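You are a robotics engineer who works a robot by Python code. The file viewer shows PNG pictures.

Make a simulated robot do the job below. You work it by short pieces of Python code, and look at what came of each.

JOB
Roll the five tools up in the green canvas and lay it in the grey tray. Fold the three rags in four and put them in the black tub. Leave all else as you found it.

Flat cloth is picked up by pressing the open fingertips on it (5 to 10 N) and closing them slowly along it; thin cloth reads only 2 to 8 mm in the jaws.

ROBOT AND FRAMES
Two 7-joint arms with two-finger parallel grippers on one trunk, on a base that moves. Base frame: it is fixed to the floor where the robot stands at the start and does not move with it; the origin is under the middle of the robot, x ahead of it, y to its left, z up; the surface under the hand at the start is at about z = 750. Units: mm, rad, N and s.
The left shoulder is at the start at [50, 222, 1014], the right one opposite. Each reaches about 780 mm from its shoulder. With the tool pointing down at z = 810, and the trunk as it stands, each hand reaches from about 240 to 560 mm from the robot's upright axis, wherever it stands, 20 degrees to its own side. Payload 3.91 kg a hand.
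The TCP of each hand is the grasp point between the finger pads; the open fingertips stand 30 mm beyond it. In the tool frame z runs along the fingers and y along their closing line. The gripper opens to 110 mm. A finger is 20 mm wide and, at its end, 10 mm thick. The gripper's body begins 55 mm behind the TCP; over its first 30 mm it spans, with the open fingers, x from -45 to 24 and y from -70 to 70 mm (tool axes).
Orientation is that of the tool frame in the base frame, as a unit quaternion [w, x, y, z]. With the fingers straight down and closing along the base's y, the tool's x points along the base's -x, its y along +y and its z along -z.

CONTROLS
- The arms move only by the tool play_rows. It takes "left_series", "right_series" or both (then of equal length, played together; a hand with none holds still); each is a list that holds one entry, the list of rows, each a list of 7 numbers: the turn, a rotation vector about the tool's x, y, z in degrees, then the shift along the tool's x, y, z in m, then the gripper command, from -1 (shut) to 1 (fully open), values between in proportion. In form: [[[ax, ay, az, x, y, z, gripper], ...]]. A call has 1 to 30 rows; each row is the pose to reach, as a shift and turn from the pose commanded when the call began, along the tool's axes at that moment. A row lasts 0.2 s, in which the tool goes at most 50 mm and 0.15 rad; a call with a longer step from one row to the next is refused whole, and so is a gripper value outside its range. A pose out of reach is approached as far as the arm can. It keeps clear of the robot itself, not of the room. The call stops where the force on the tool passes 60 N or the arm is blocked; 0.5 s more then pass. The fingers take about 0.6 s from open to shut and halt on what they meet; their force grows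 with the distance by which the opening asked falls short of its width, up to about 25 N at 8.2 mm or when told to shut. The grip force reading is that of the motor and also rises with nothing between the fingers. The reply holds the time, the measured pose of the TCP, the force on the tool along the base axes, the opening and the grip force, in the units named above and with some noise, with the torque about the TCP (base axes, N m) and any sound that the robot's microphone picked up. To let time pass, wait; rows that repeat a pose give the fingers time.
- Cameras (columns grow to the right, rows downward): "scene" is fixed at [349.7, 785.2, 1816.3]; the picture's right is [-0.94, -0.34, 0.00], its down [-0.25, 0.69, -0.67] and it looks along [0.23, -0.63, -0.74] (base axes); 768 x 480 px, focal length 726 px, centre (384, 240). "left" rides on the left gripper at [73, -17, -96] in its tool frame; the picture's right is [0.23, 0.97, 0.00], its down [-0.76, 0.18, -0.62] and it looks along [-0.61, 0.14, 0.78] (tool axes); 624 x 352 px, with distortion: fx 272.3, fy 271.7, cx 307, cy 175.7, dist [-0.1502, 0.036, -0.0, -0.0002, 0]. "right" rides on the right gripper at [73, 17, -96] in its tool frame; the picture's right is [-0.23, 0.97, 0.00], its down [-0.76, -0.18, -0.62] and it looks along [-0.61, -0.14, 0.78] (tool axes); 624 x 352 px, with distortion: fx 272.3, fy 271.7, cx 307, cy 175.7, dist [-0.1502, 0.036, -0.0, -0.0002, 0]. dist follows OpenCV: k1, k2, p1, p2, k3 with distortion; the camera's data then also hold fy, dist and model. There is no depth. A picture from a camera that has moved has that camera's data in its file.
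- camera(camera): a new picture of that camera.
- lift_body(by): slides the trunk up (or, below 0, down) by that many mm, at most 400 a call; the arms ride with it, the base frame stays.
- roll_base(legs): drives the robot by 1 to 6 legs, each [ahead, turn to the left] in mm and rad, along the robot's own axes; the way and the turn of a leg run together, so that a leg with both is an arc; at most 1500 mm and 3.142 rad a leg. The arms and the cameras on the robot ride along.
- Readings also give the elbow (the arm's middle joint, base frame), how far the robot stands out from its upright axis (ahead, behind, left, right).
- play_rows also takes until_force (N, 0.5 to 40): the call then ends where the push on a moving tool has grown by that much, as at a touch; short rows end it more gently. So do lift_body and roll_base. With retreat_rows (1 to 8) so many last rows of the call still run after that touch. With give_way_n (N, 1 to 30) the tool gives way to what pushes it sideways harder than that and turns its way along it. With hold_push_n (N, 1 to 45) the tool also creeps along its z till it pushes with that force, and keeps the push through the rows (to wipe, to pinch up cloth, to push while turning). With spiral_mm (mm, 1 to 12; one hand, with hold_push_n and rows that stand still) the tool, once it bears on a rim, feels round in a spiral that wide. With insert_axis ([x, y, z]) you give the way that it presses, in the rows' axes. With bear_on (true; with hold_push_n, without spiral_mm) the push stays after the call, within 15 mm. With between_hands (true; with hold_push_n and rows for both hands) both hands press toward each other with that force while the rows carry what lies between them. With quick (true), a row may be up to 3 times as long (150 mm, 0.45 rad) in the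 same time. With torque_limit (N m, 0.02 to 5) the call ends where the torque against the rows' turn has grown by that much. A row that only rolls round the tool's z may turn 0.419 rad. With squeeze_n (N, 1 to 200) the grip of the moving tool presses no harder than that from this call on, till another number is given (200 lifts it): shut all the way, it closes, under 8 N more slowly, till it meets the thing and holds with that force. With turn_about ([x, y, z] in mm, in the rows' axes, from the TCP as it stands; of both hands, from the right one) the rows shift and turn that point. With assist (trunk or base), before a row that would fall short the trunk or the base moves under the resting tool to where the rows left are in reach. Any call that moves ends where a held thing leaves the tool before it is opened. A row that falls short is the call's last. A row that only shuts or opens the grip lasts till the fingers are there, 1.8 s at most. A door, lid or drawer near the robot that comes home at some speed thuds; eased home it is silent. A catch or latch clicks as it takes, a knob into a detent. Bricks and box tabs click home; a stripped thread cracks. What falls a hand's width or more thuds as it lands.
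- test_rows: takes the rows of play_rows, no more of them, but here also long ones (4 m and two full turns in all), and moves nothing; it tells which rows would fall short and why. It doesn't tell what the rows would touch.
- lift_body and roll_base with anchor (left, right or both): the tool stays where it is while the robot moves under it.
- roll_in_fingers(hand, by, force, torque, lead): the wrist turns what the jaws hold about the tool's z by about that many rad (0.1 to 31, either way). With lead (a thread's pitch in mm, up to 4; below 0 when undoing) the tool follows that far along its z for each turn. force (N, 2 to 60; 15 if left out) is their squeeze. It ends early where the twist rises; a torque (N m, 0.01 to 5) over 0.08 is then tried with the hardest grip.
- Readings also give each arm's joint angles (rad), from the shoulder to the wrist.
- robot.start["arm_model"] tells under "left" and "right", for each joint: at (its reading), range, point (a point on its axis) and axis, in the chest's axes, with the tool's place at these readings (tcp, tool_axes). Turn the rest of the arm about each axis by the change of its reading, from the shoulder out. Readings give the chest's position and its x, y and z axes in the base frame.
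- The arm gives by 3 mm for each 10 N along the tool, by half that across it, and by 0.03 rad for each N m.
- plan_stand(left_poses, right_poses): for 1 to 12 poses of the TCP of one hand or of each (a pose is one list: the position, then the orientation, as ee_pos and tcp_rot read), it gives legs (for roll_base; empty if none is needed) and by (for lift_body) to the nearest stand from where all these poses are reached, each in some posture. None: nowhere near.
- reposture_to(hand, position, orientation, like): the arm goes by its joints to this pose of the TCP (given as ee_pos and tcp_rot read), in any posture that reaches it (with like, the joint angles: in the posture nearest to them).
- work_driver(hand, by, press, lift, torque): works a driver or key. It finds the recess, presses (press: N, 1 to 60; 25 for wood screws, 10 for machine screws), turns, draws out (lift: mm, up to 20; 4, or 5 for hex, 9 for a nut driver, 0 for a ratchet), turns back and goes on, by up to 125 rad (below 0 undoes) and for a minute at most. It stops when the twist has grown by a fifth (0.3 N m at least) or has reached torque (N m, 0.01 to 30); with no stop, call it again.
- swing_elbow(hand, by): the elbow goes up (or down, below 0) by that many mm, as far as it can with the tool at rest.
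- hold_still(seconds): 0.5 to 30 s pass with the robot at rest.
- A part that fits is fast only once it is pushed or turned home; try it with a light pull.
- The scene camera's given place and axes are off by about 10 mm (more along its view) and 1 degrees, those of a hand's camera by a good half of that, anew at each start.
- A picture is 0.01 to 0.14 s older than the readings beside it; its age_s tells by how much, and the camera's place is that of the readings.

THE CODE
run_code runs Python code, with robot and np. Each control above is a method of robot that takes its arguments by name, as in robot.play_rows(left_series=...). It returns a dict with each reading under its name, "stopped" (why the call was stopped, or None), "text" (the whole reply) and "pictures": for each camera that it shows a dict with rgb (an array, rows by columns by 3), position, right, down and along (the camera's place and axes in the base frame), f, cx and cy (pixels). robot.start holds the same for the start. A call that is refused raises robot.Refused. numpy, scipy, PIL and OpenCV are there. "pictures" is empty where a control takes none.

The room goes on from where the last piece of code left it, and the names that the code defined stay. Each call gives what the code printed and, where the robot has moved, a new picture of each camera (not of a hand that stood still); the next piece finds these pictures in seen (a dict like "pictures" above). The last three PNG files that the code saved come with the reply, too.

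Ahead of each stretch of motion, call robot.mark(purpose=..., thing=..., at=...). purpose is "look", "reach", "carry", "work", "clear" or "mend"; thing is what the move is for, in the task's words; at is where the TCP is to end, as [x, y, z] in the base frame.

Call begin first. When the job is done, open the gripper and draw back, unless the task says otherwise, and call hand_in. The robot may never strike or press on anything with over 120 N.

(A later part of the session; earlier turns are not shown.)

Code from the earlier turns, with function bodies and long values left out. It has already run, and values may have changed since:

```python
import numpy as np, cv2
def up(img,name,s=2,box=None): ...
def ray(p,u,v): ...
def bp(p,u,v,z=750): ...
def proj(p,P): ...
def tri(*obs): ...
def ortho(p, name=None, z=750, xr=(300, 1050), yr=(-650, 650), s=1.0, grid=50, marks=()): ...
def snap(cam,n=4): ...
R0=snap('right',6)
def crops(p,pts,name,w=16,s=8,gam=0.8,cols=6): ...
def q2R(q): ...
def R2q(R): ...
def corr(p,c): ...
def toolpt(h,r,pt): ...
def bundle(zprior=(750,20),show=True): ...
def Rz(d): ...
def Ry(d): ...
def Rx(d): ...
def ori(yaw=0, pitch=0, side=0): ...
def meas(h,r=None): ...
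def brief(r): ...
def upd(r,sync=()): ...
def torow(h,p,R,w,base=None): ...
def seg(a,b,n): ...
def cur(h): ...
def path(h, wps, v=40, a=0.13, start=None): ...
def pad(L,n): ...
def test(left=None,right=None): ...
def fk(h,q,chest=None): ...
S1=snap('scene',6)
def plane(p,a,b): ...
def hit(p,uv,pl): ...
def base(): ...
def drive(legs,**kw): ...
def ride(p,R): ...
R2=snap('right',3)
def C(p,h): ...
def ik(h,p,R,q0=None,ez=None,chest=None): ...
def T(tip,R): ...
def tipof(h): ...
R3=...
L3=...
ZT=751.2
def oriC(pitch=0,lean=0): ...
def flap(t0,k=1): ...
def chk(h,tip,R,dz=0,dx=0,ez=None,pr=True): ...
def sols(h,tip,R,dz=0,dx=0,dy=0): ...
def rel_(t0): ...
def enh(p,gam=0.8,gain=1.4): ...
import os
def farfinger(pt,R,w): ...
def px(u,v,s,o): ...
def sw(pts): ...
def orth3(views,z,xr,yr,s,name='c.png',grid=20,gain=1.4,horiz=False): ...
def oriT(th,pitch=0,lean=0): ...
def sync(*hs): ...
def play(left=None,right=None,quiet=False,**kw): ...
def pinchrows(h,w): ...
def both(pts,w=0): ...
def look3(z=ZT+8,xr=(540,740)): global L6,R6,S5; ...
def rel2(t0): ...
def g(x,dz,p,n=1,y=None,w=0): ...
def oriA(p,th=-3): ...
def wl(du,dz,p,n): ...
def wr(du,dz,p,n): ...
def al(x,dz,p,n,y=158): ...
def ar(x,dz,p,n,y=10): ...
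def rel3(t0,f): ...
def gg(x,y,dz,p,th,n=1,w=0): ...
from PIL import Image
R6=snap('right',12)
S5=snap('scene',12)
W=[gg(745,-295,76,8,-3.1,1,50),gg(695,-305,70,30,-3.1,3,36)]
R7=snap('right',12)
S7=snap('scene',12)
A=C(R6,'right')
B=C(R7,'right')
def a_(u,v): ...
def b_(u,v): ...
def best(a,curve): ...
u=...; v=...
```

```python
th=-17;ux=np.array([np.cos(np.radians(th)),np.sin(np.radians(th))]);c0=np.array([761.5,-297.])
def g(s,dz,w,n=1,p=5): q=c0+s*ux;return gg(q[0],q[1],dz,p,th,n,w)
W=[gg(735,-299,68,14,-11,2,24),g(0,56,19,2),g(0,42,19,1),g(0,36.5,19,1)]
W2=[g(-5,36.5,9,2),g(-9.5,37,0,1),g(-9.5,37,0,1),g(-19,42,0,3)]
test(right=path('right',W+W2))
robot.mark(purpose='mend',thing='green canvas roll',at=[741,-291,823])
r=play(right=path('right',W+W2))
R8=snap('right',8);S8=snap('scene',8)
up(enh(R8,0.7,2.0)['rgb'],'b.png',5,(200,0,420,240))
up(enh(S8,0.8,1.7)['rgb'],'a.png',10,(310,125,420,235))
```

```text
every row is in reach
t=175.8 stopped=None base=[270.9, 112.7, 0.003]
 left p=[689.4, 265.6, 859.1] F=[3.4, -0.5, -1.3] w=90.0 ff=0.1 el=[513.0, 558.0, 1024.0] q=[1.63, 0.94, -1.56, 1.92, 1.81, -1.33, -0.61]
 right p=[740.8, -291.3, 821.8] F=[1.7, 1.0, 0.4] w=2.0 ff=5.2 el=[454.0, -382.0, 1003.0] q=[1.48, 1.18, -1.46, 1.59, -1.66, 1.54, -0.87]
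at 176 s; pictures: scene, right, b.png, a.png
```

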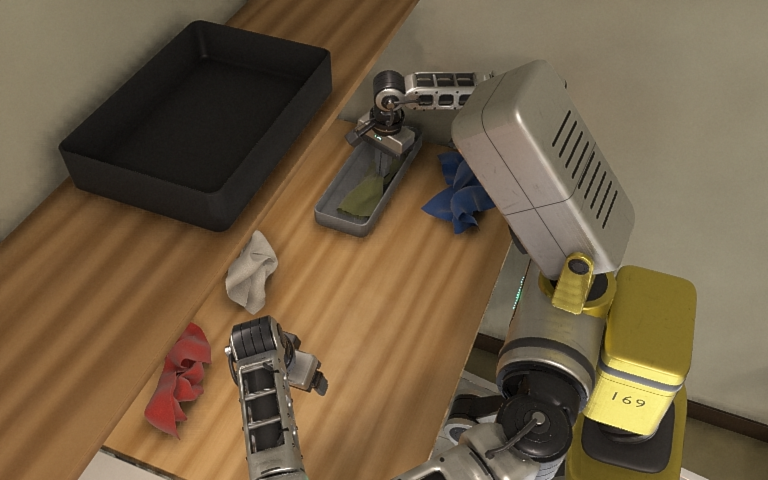

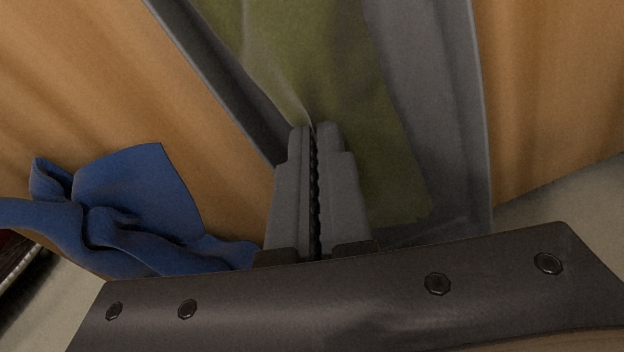

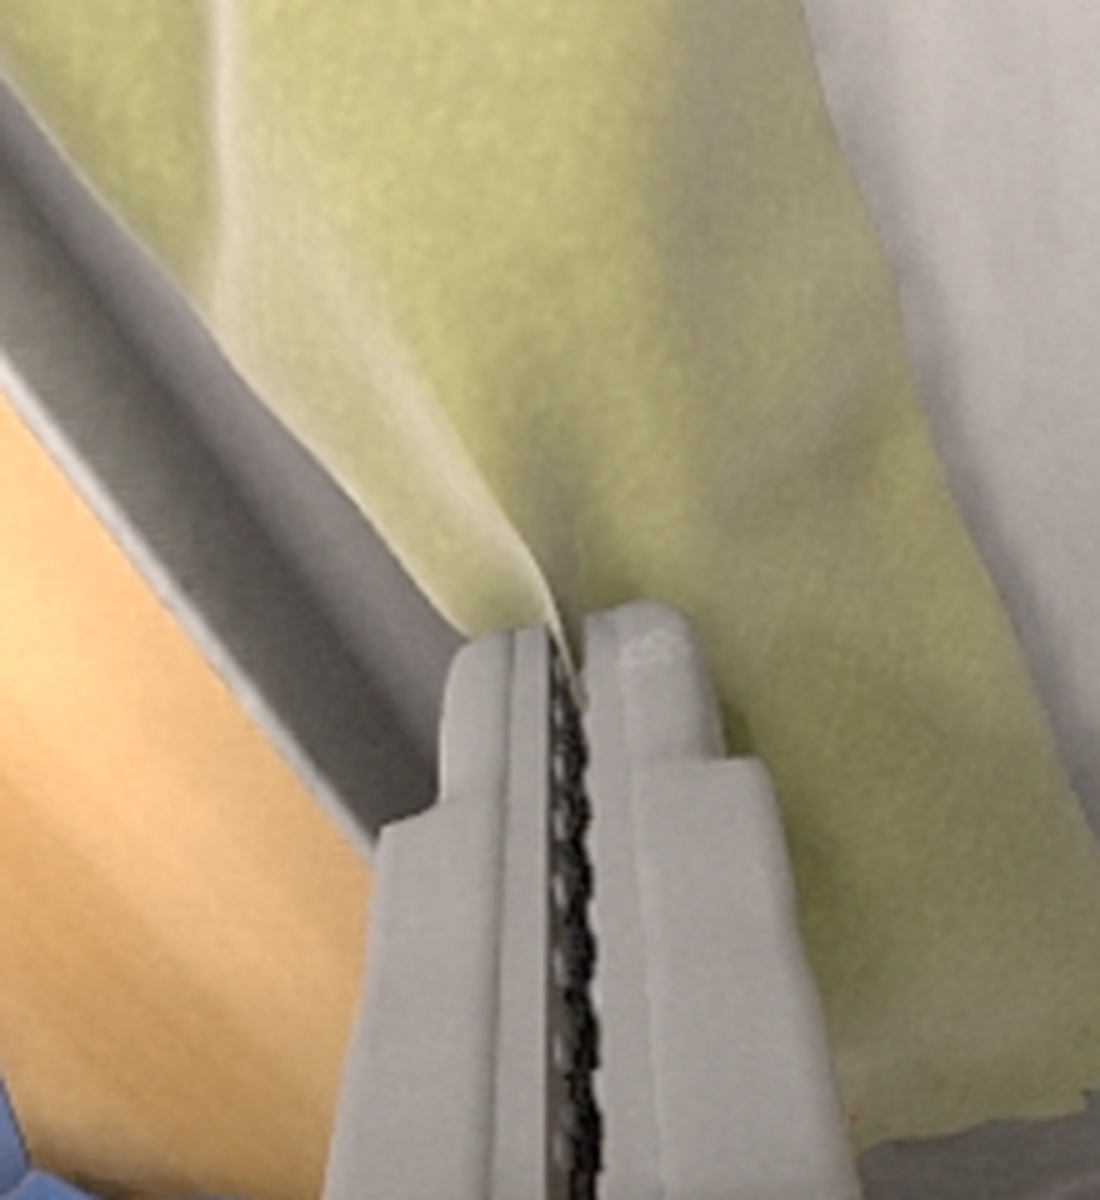

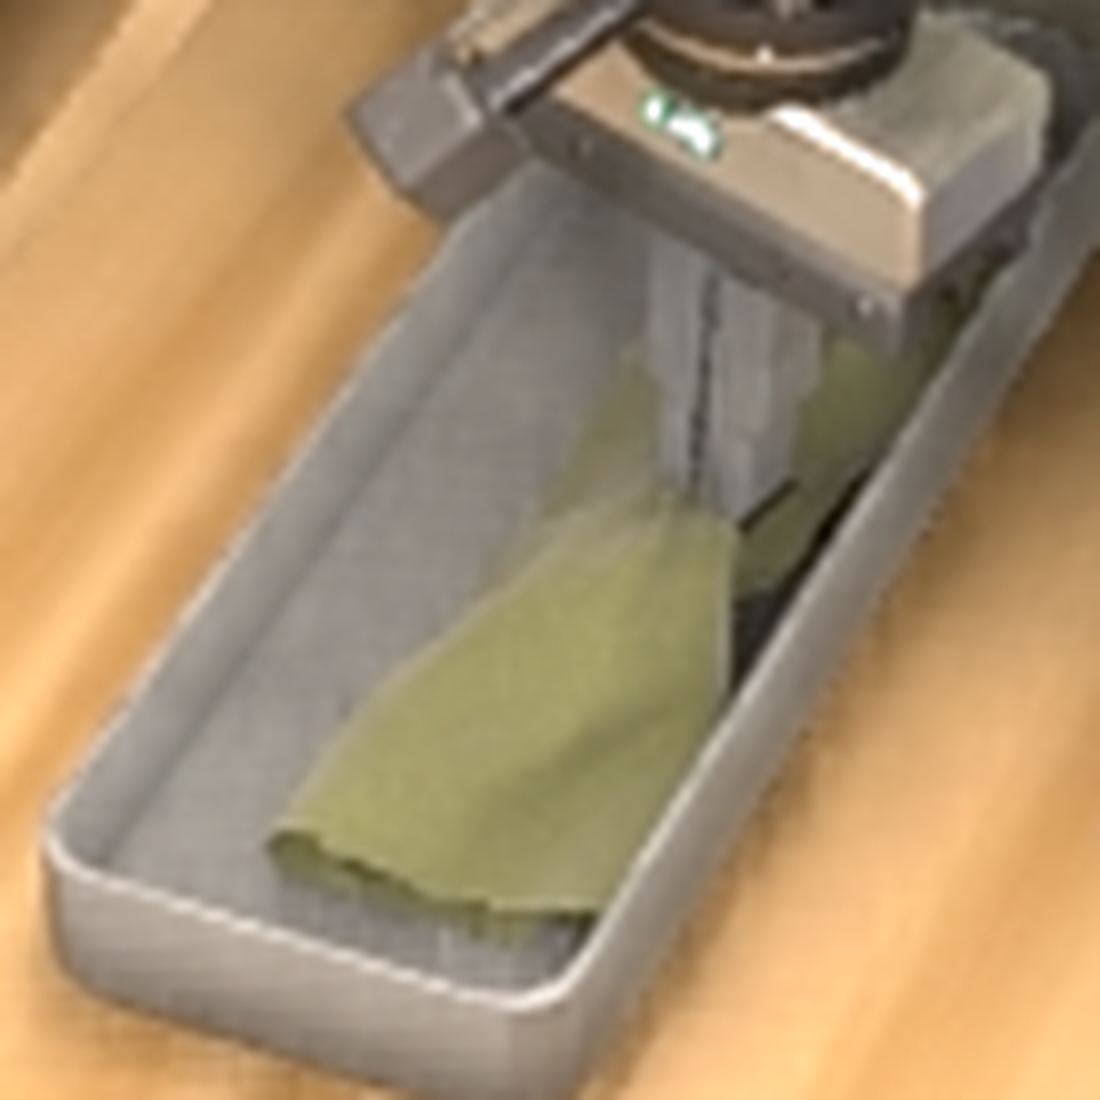

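```python
robot.mark(purpose='mend',thing='green canvas roll',at=[746,-293,846])
r=play(right=path('right',[g(-14,65,0,4,4)]))
R8=snap('right',8);S8=snap('scene',8)
up(enh(R8,0.7,2.0)['rgb'],'b.png',5,(200,0,420,240))
up(enh(S8,0.8,1.7)['rgb'],'a.png',10,(310,125,420,235))
```

```text
resync right [-0.9 -0.8 -1.5]
t=177.1 stopped=None base=[270.9, 112.7, 0.003]
 left p=[689.4, 265.5, 859.1] F=[3.4, -0.4, -1.2] w=90.0 ff=0.0 el=[513.0, 558.0, 1024.0] q=[1.63, 0.94, -1.56, 1.92, 1.81, -1.33, -0.61]
 right p=[745.2, -293.1, 844.6] F=[-0.4, 0.9, -1.4] w=2.0 ff=5.2 el=[460.0, -379.0, 1008.0] q=[1.52, 1.16, -1.43, 1.55, -1.64, 1.61, -0.89]
at 177 s; pictures: scene, right, b.png, a.png
```

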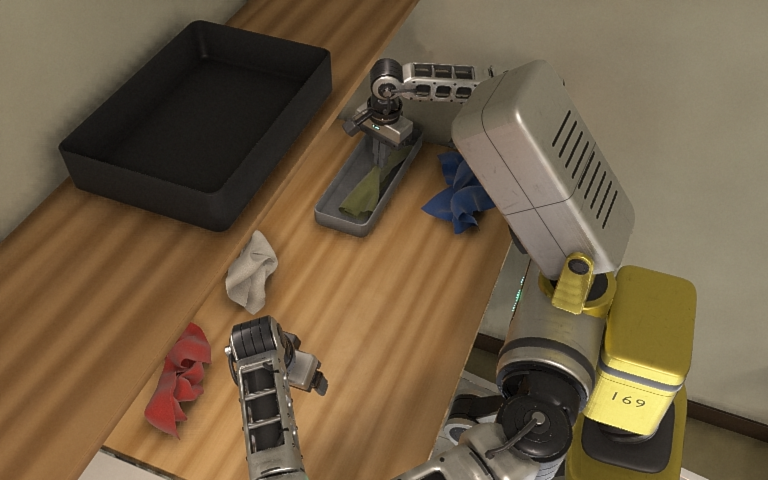

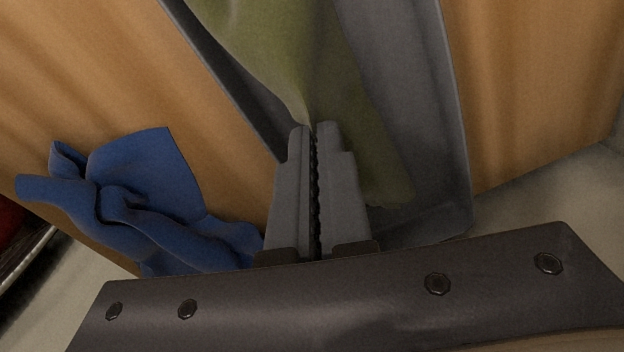

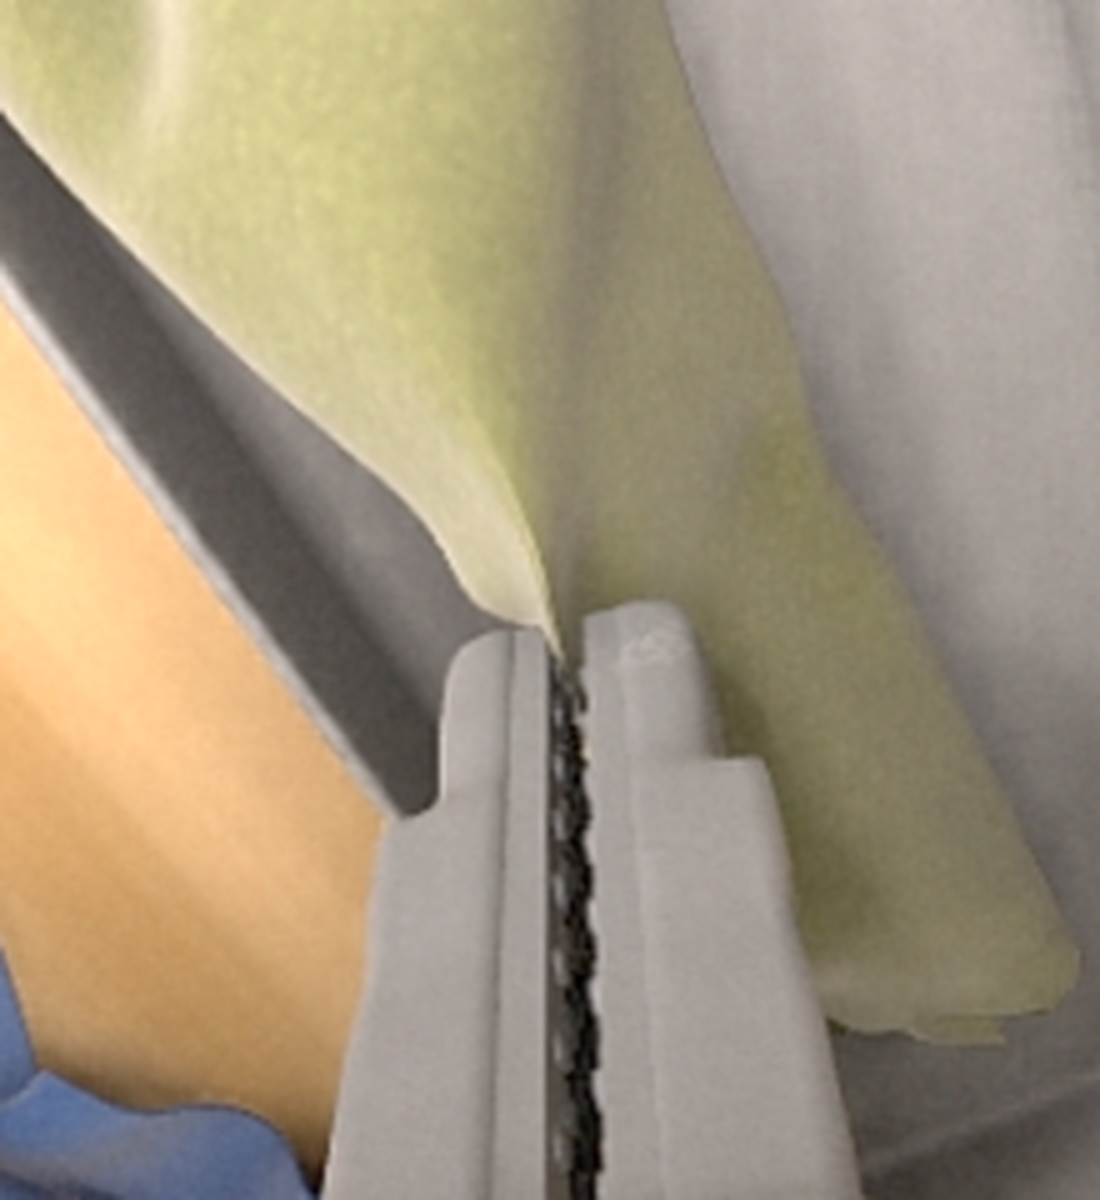

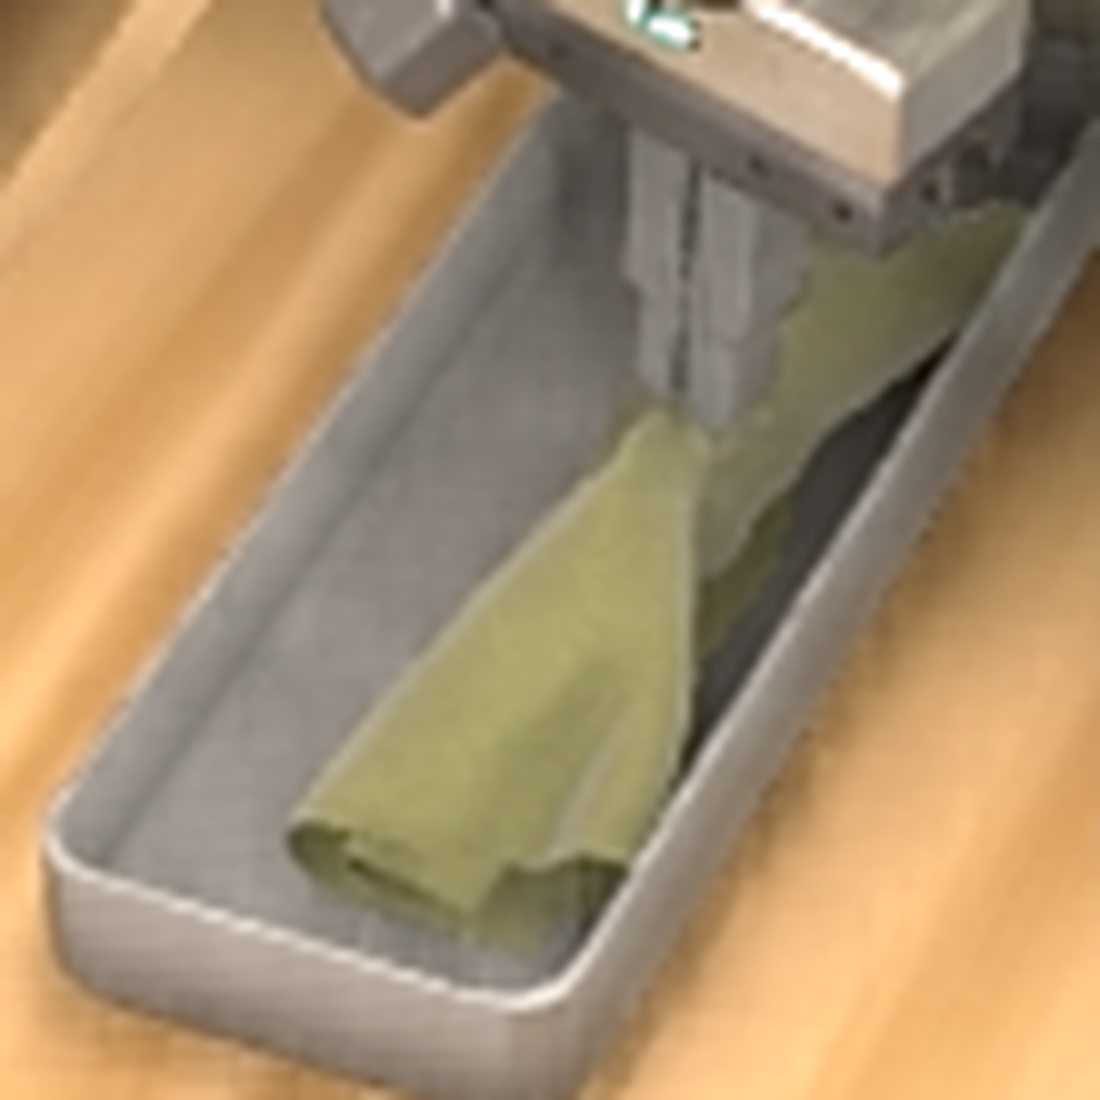

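```python
robot.mark(purpose='clear',thing='green canvas roll',at=[683,-300,850])
r=play(right=path('right',[g(-15,40,0,3,4),g(-15,40,16,2,4),g(-15,56,20,1,6),gg(728,-296,70,16,-11,1,26),gg(698,-302,72,28,-4,2,30)]))
R8=snap('right',8);S8=snap('scene',8)
up(enh(R8,0.7,2.0)['rgb'],'b.png',5,(230,0,450,250))
up(enh(S8,0.8,1.7)['rgb'],'a.png',10,(310,125,420,235))
```

```text
t=179.8 stopped=None base=[270.9, 112.7, 0.003]
 left p=[689.4, 265.6, 859.0] F=[2.9, -1.3, -1.8] w=90.0 ff=0.1 el=[513.0, 559.0, 1024.0] q=[1.63, 0.94, -1.56, 1.92, 1.81, -1.33, -0.61]
 right p=[684.4, -300.5, 849.9] F=[3.3, 4.4, 1.2] w=30.0 ff=0.0 el=[332.0, -413.0, 1014.0] q=[1.43, 1.6, -1.41, 2.09, -1.83, 1.18, -0.95]
at 180 s; pictures: scene, right, b.png, a.png
```

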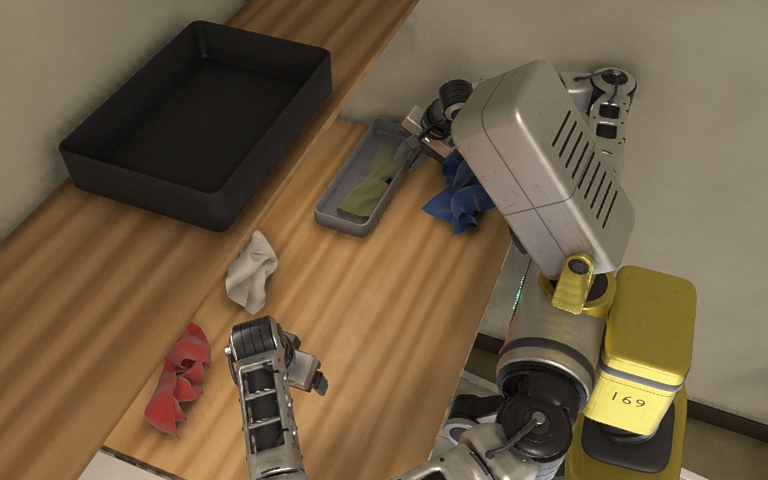

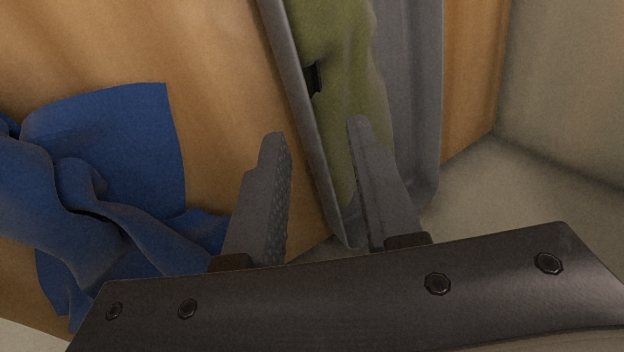

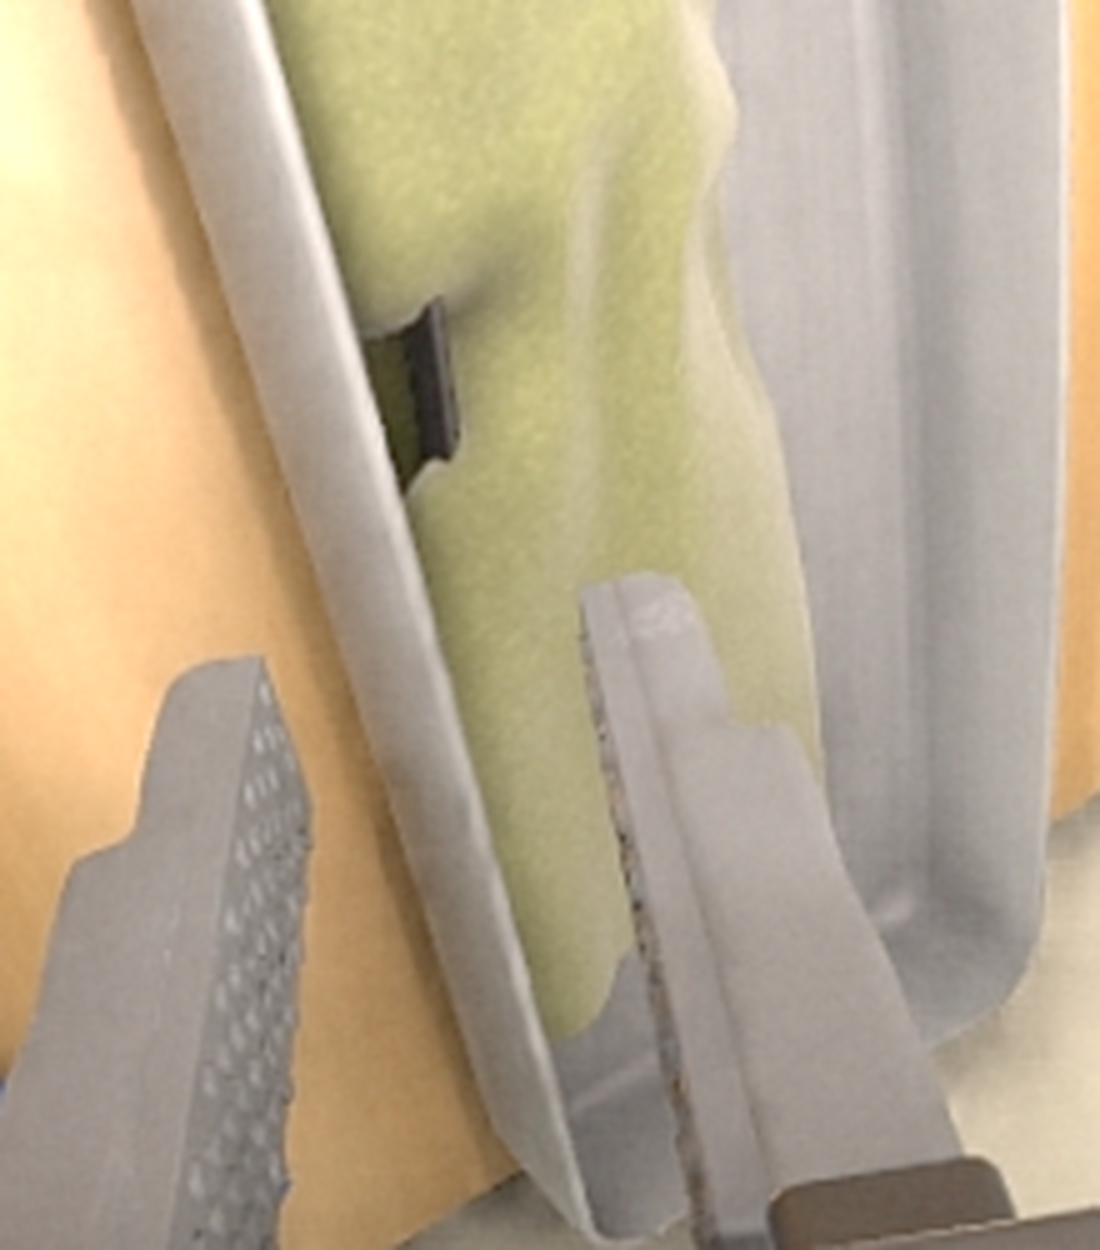

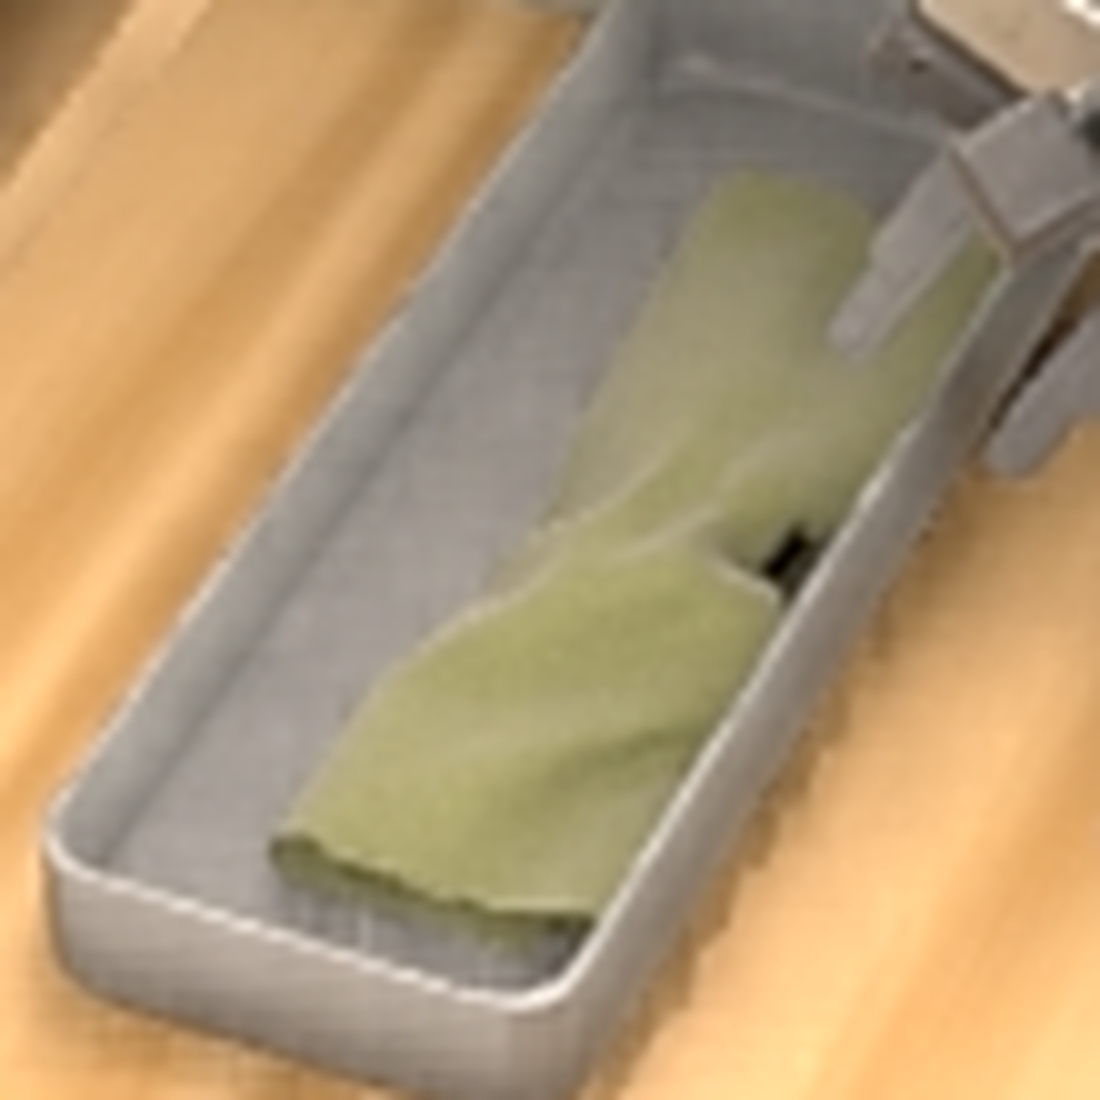

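```python
names=[k for k,v in list(globals().items()) if isinstance(v,dict) and 'rgb' in v and 'position' in v]
for k in names: print(k,np.round(globals()[k]['position']),np.asarray(globals()[k]['rgb']).shape[:2])
th_=[]
for k in names:
    a=np.asarray(globals()[k]['rgb']).astype(np.uint8);a=cv2.resize(a,(312,190));cv2.putText(a,k,(4,20),0,0.7,(255,255,0),2);th_.append(a)
while len(th_)%5: th_.append(th_[0]*0)
Image.fromarray(np.vstack([np.hstack(th_[i:i+5]) for i in range(0,len(th_),5)])).save('a.png')
```

```text
S [ 350.  785. 1816.] (480, 768)
S0 [ 350.  785. 1816.] (480, 768)
L0 [ 368.  182. 1034.] (352, 624)
R0 [ 367. -136.  984.] (352, 624)
Sc [ 347.  789. 1825.] (480, 768)
L1 [ 412.  308. 1006.] (352, 624)
S1 [ 350.  785. 1816.] (480, 768)
Lc [675. 360. 922.] (352, 624)
R1 [498. 206. 983.] (352, 624)
L2 [620. 294. 945.] (352, 624)
R2 [ 528. -113.  947.] (352, 624)
R3 [ 502. -196.  920.] (352, 624)
R4 [676.  65. 920.] (352, 624)
L3 [651. 101. 907.] (352, 624)
R5 [659.  22. 947.] (352, 624)
L5 [633. 184. 944.] (352, 624)
S5 [ 350.  785. 1816.] (480, 768)
Rc_ [654.  19. 937.] (352, 624)
L5c [636. 179. 940.] (352, 624)
R5c [654.  19. 937.] (352, 624)
L6 [672. 367. 924.] (352, 624)
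R6 [ 788. -219.  948.] (352, 624)
L6c [677. 196. 898.] (352, 624)
R6c [693.  -3. 889.] (352, 624)
R7 [ 650. -231.  939.] (352, 624)
L7 [703. 226. 877.] (352, 624)
L8 [ 586.  230. 1000.] (352, 624)
R8 [ 660. -227.  944.] (352, 624)
R8c [ 533.   25. 1001.] (352, 624)
S7 [ 350.  785. 1816.] (480, 768)
A [ 783. -221.  939.] (352, 624)
B [ 650. -233.  928.] (352, 624)
S8 [ 350.  785. 1816.] (480, 768)
at 180 s; pictures: a.png
```

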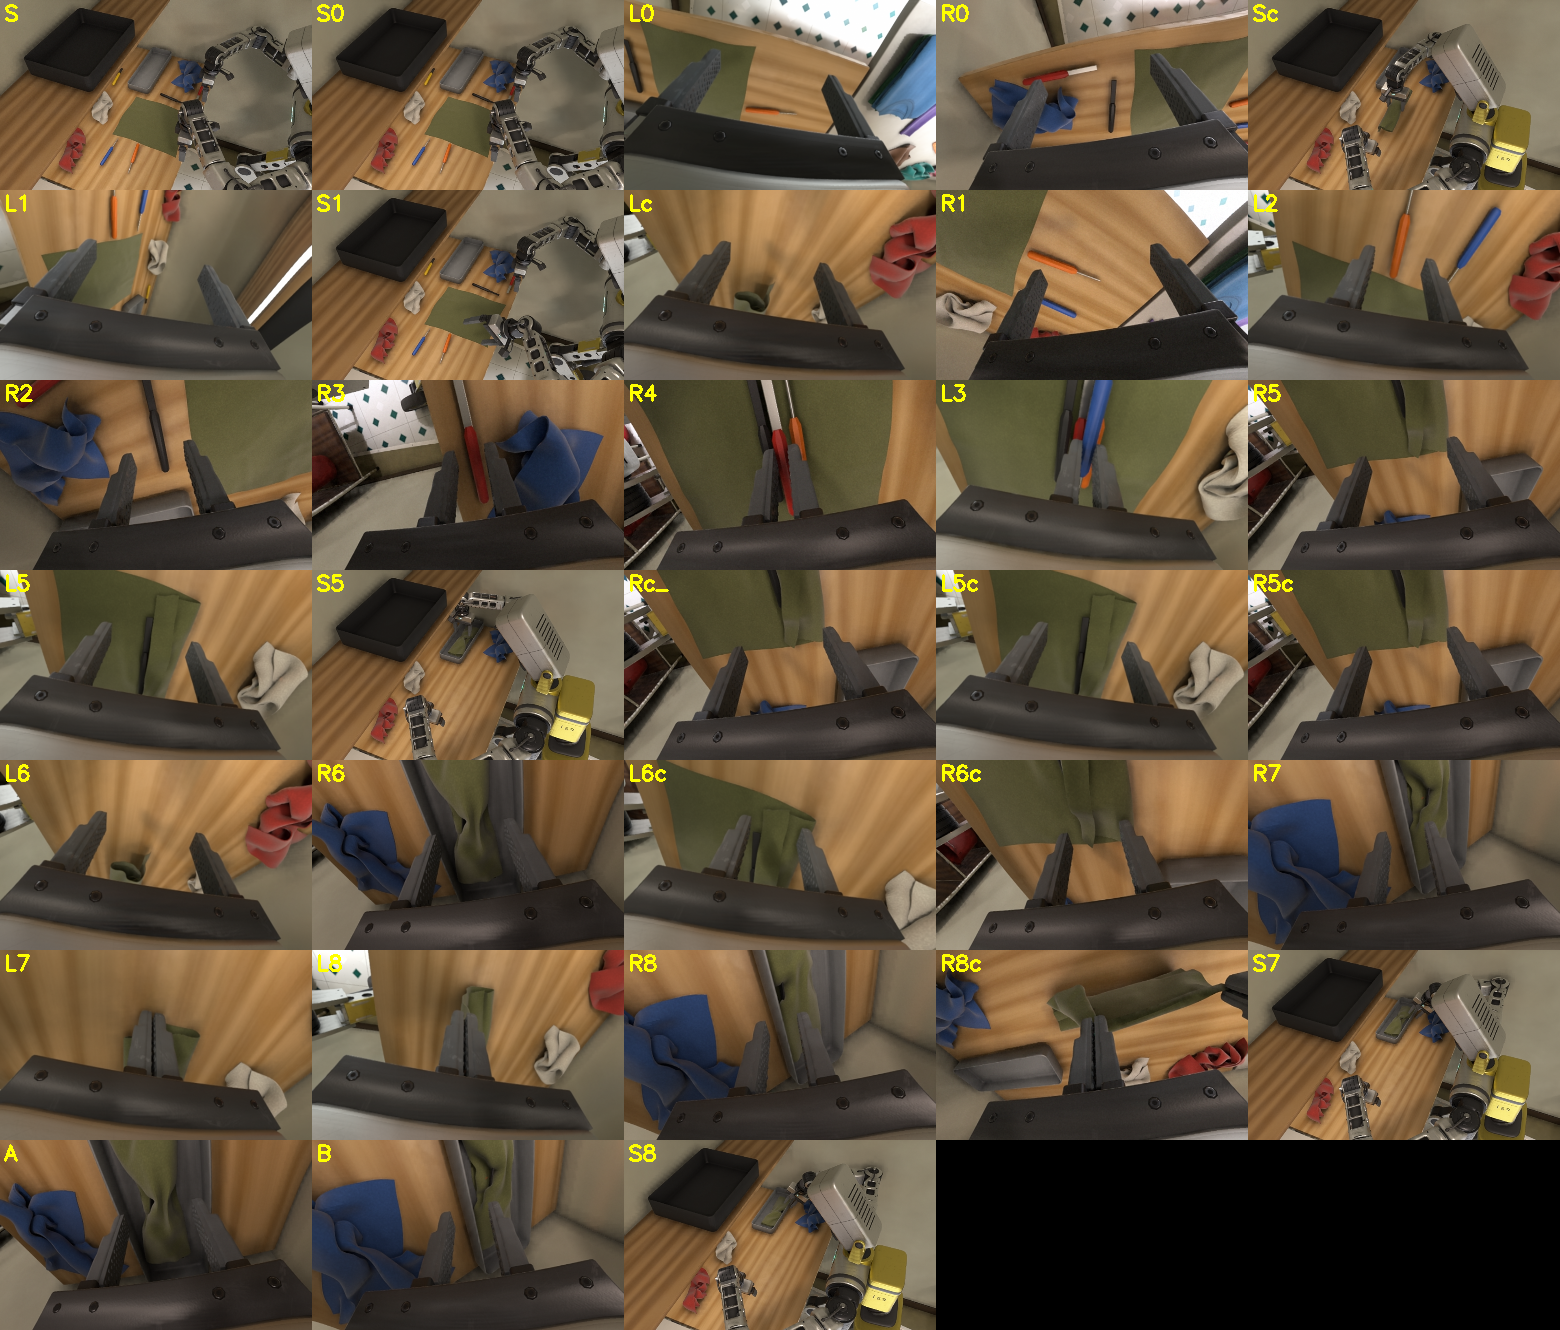

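```python
up(enh(R2,0.6,2.2)['rgb'],'a.png',6,(260,0,380,190))
up(enh(L3,0.6,2.0)['rgb'],'c.png',6,(220,0,370,220))
R9=snap('right',24)
up(enh(R9,0.5,2.5)['rgb'],'b.png',16,(285,45,350,115))
```

```text
at 180 s; pictures: a.png, c.png, b.png
```

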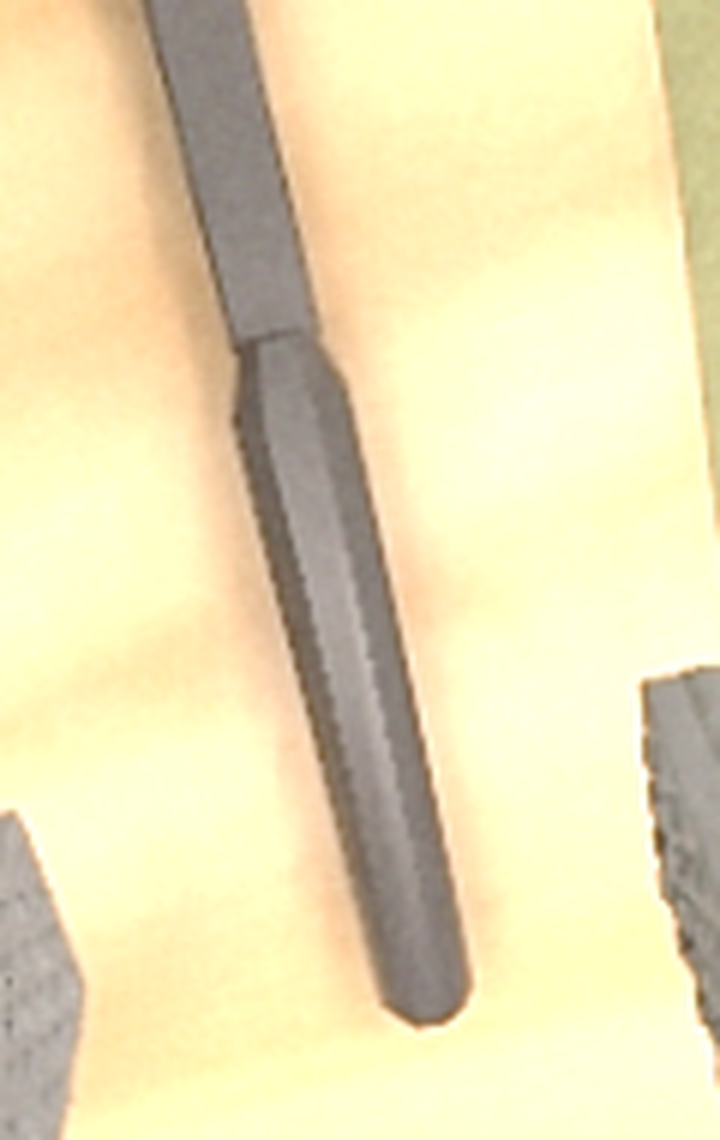

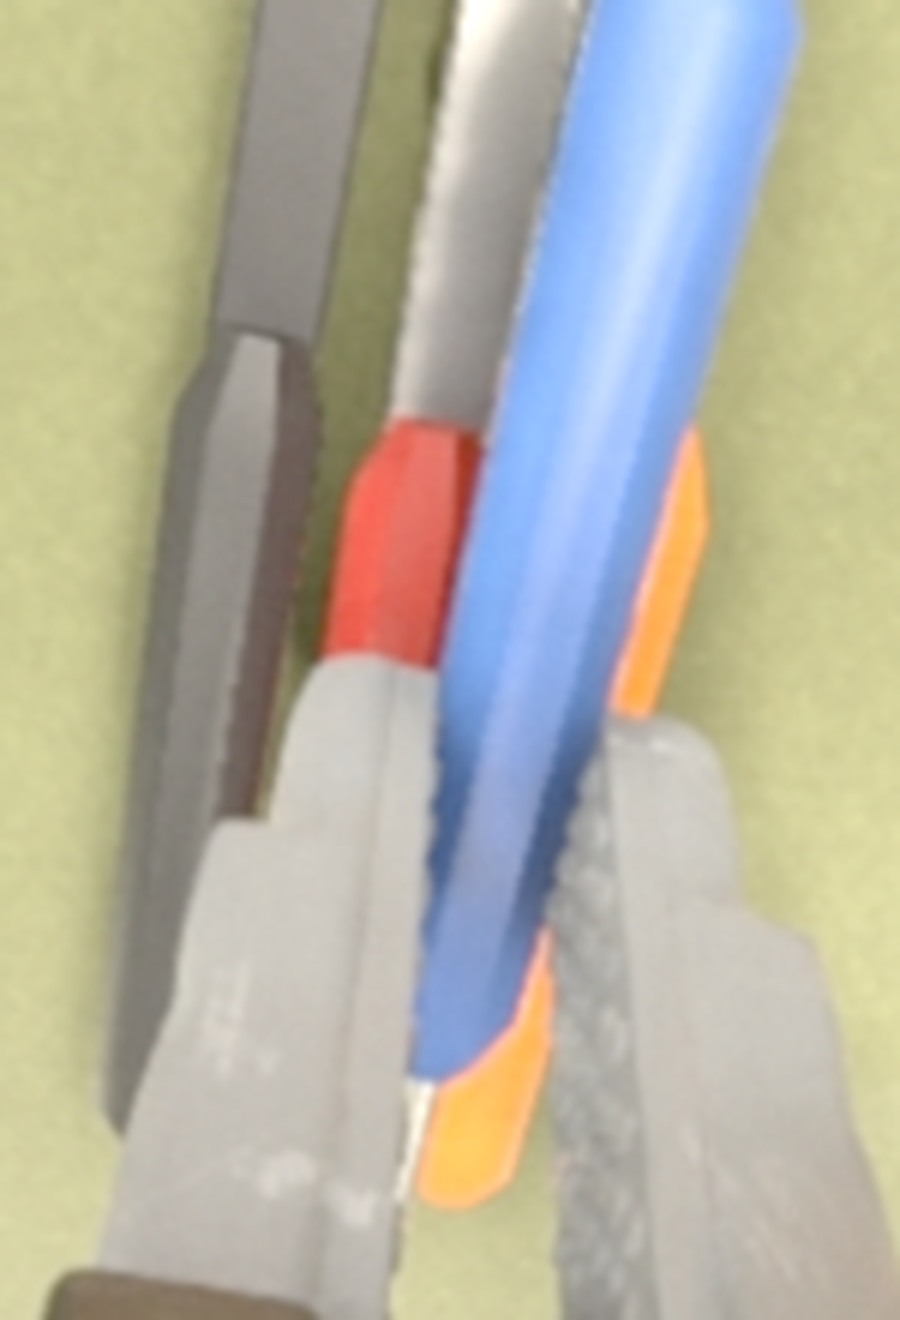

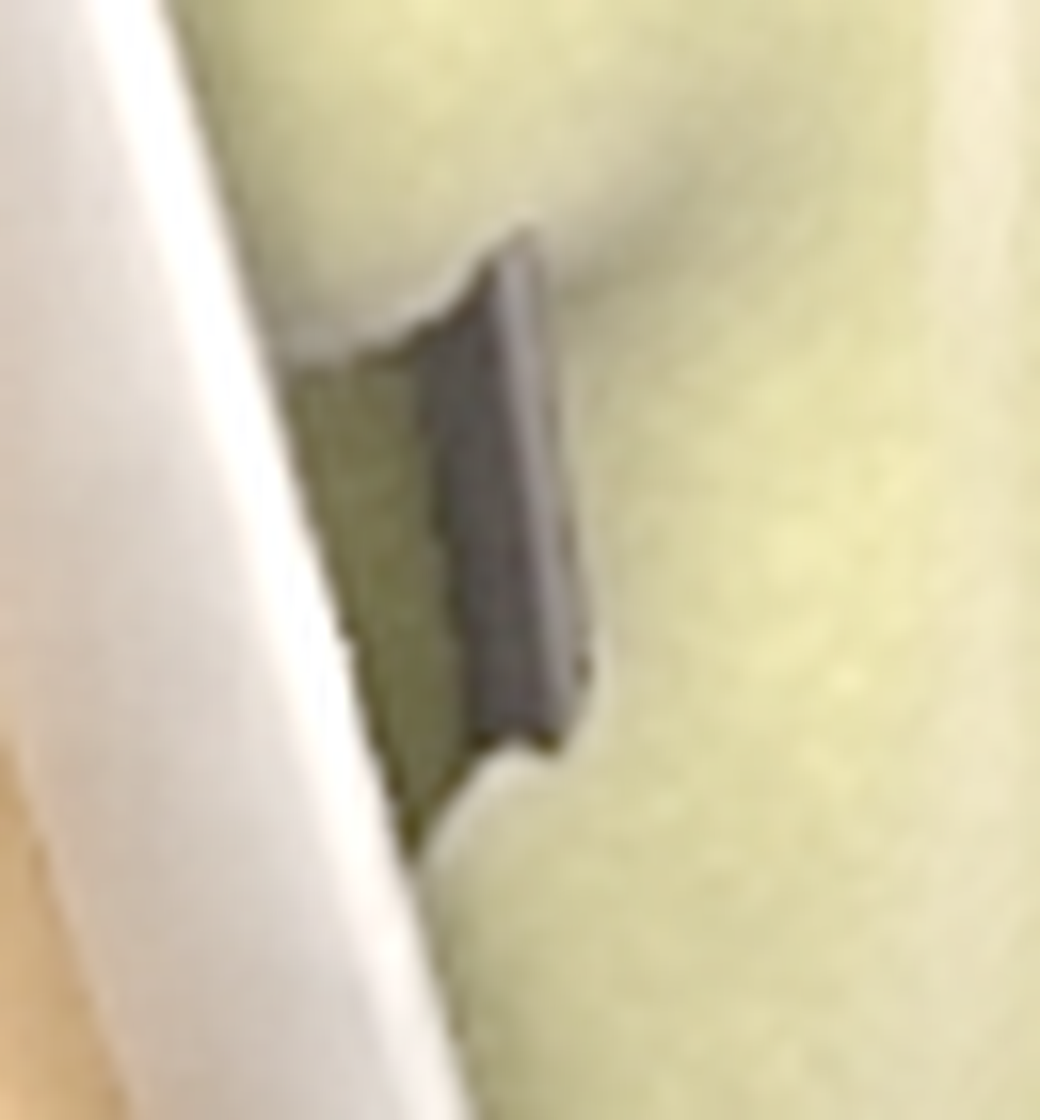

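```python
R2c=C(R2,'right')
a=bp(R2c,*px(428,1025,6,(260,0)),ZT+6);b=bp(R2c,*px(280,335,6,(260,0)),ZT+8);print('handle end',a,'root',b,np.linalg.norm(a-b))
print('blade w',np.linalg.norm(bp(R2c,*px(200,200,6,(260,0)),ZT+8)-bp(R2c,*px(288,185,6,(260,0)),ZT+8)))
orth3([C(S1,'scene'),C(R0,'right'),R2c],ZT+7,(470,700),(-220,-100),3.5,name='a.png',horiz=True)
B=C(R9,'right');Sx=C(S8,'scene')
print(tri((B,*px(515,235,16,(285,45))),(Sx,*px(768,562,10,(310,125)))),tri((B,*px(565,735,16,(285,45))),(Sx,*px(800,528,10,(310,125)))))
orth3([B,Sx],ZT+20,(700,840),(-460,-140),3.5,name='c.png',gain=1.9)
```

```text
handle end [ 666.96039777 -156.35103044  757.2       ] root [ 572.146855   -137.60037013  759.2       ] 96.67054956727551
blade w 9.048044964901024
(array([ 726.8, -277.8,  785.6]), [np.float64(1.9), np.float64(1.9)]) (array([ 728. , -301.7,  774.3]), [np.float64(1.8), np.float64(1.8)])
at 180 s; pictures: a.png, c.png
```

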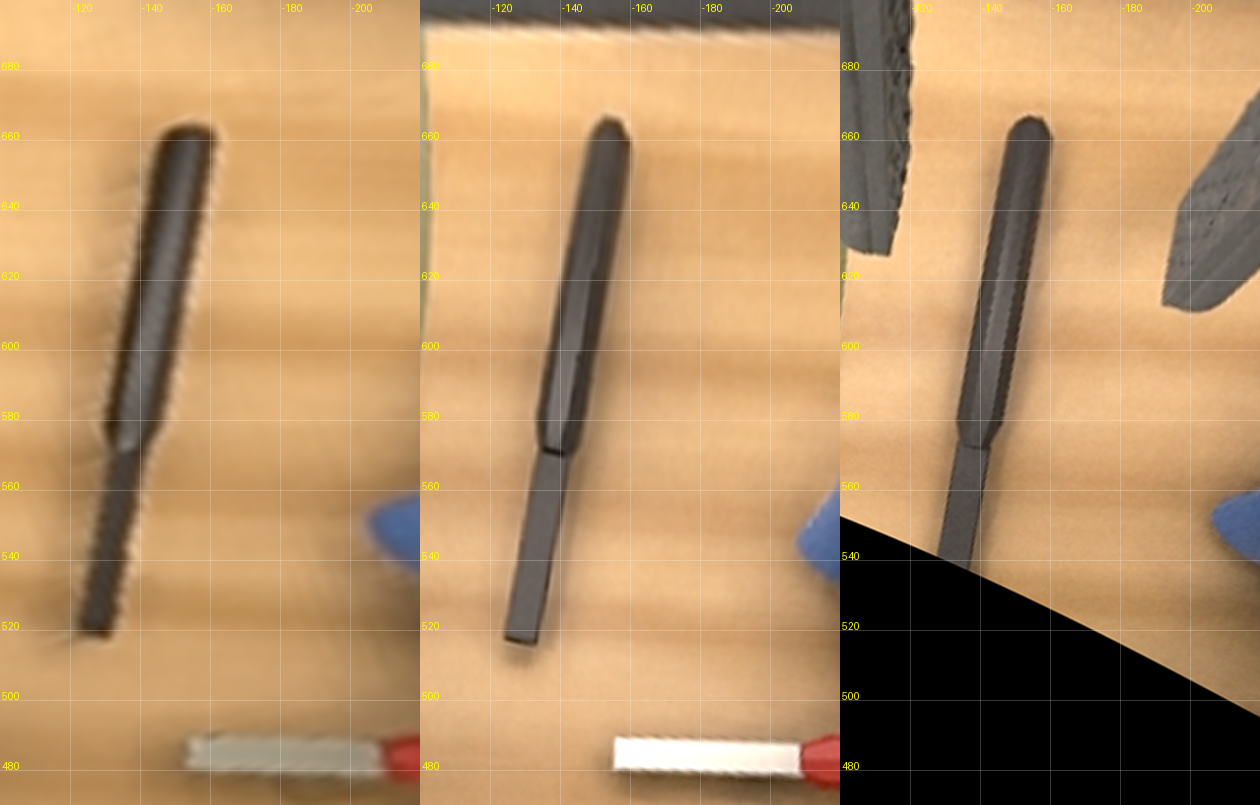

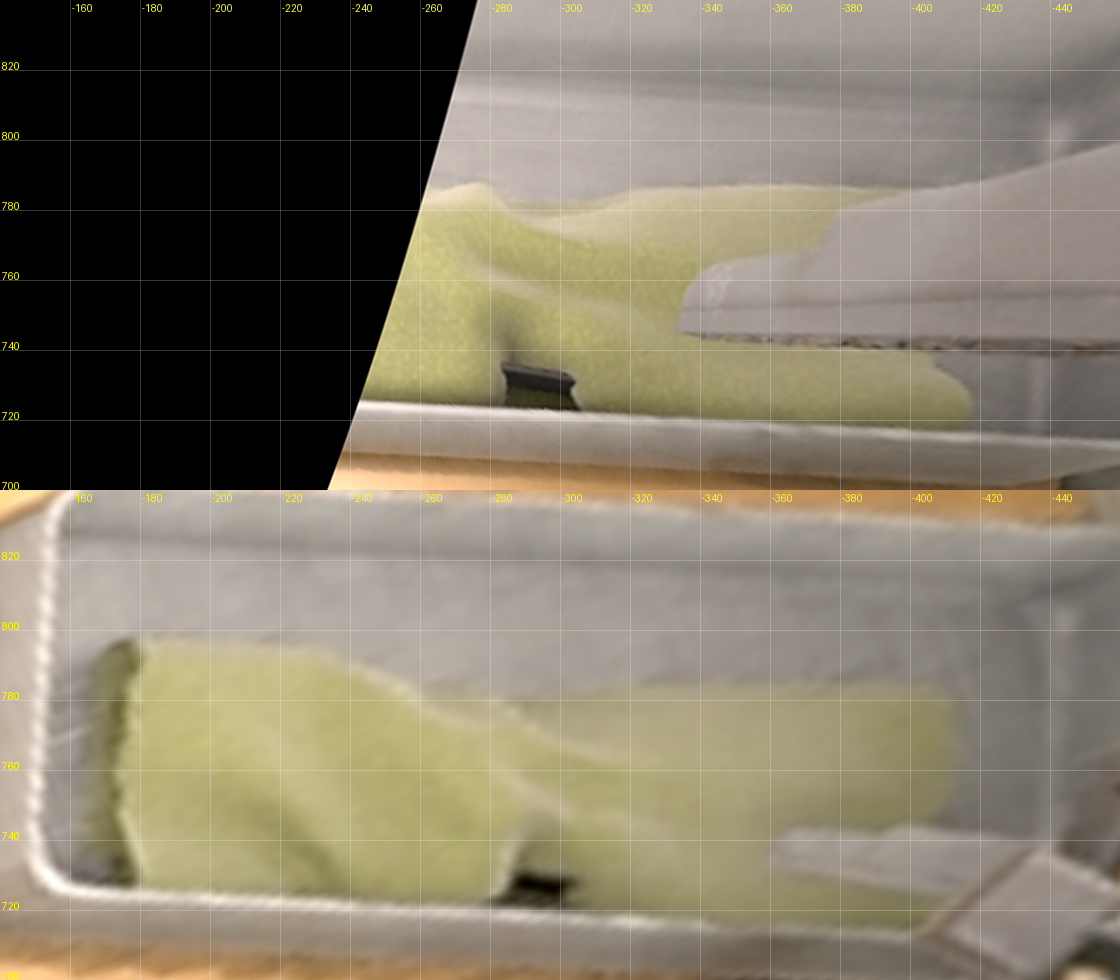

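```python
SS=snap('scene',16);LL=snap('left',8)
orth3([C(S1,'scene'),C(R2,'right'),C(R3,'right'),C(R6,'right'),C(R9,'right'),C(R0,'right')],ZT+5,(440,700),(-470,-180),1.8,name='t.png',gain=2.0,horiz=True)
a=np.array(Image.open('t.png'));w=a.shape[1]//2;Image.fromarray(np.vstack([a[:,:w],a[:,w:2*w]])).save('a.png');os.remove('t.png')
up(enh(SS,0.8,1.3)['rgb'],'b.png',6,(130,215,300,450))
up(enh(S1,0.7,1.8)['rgb'],'c.png',10,(410,135,520,245))
```

```text
at 180 s; pictures: a.png, b.png, c.png
```

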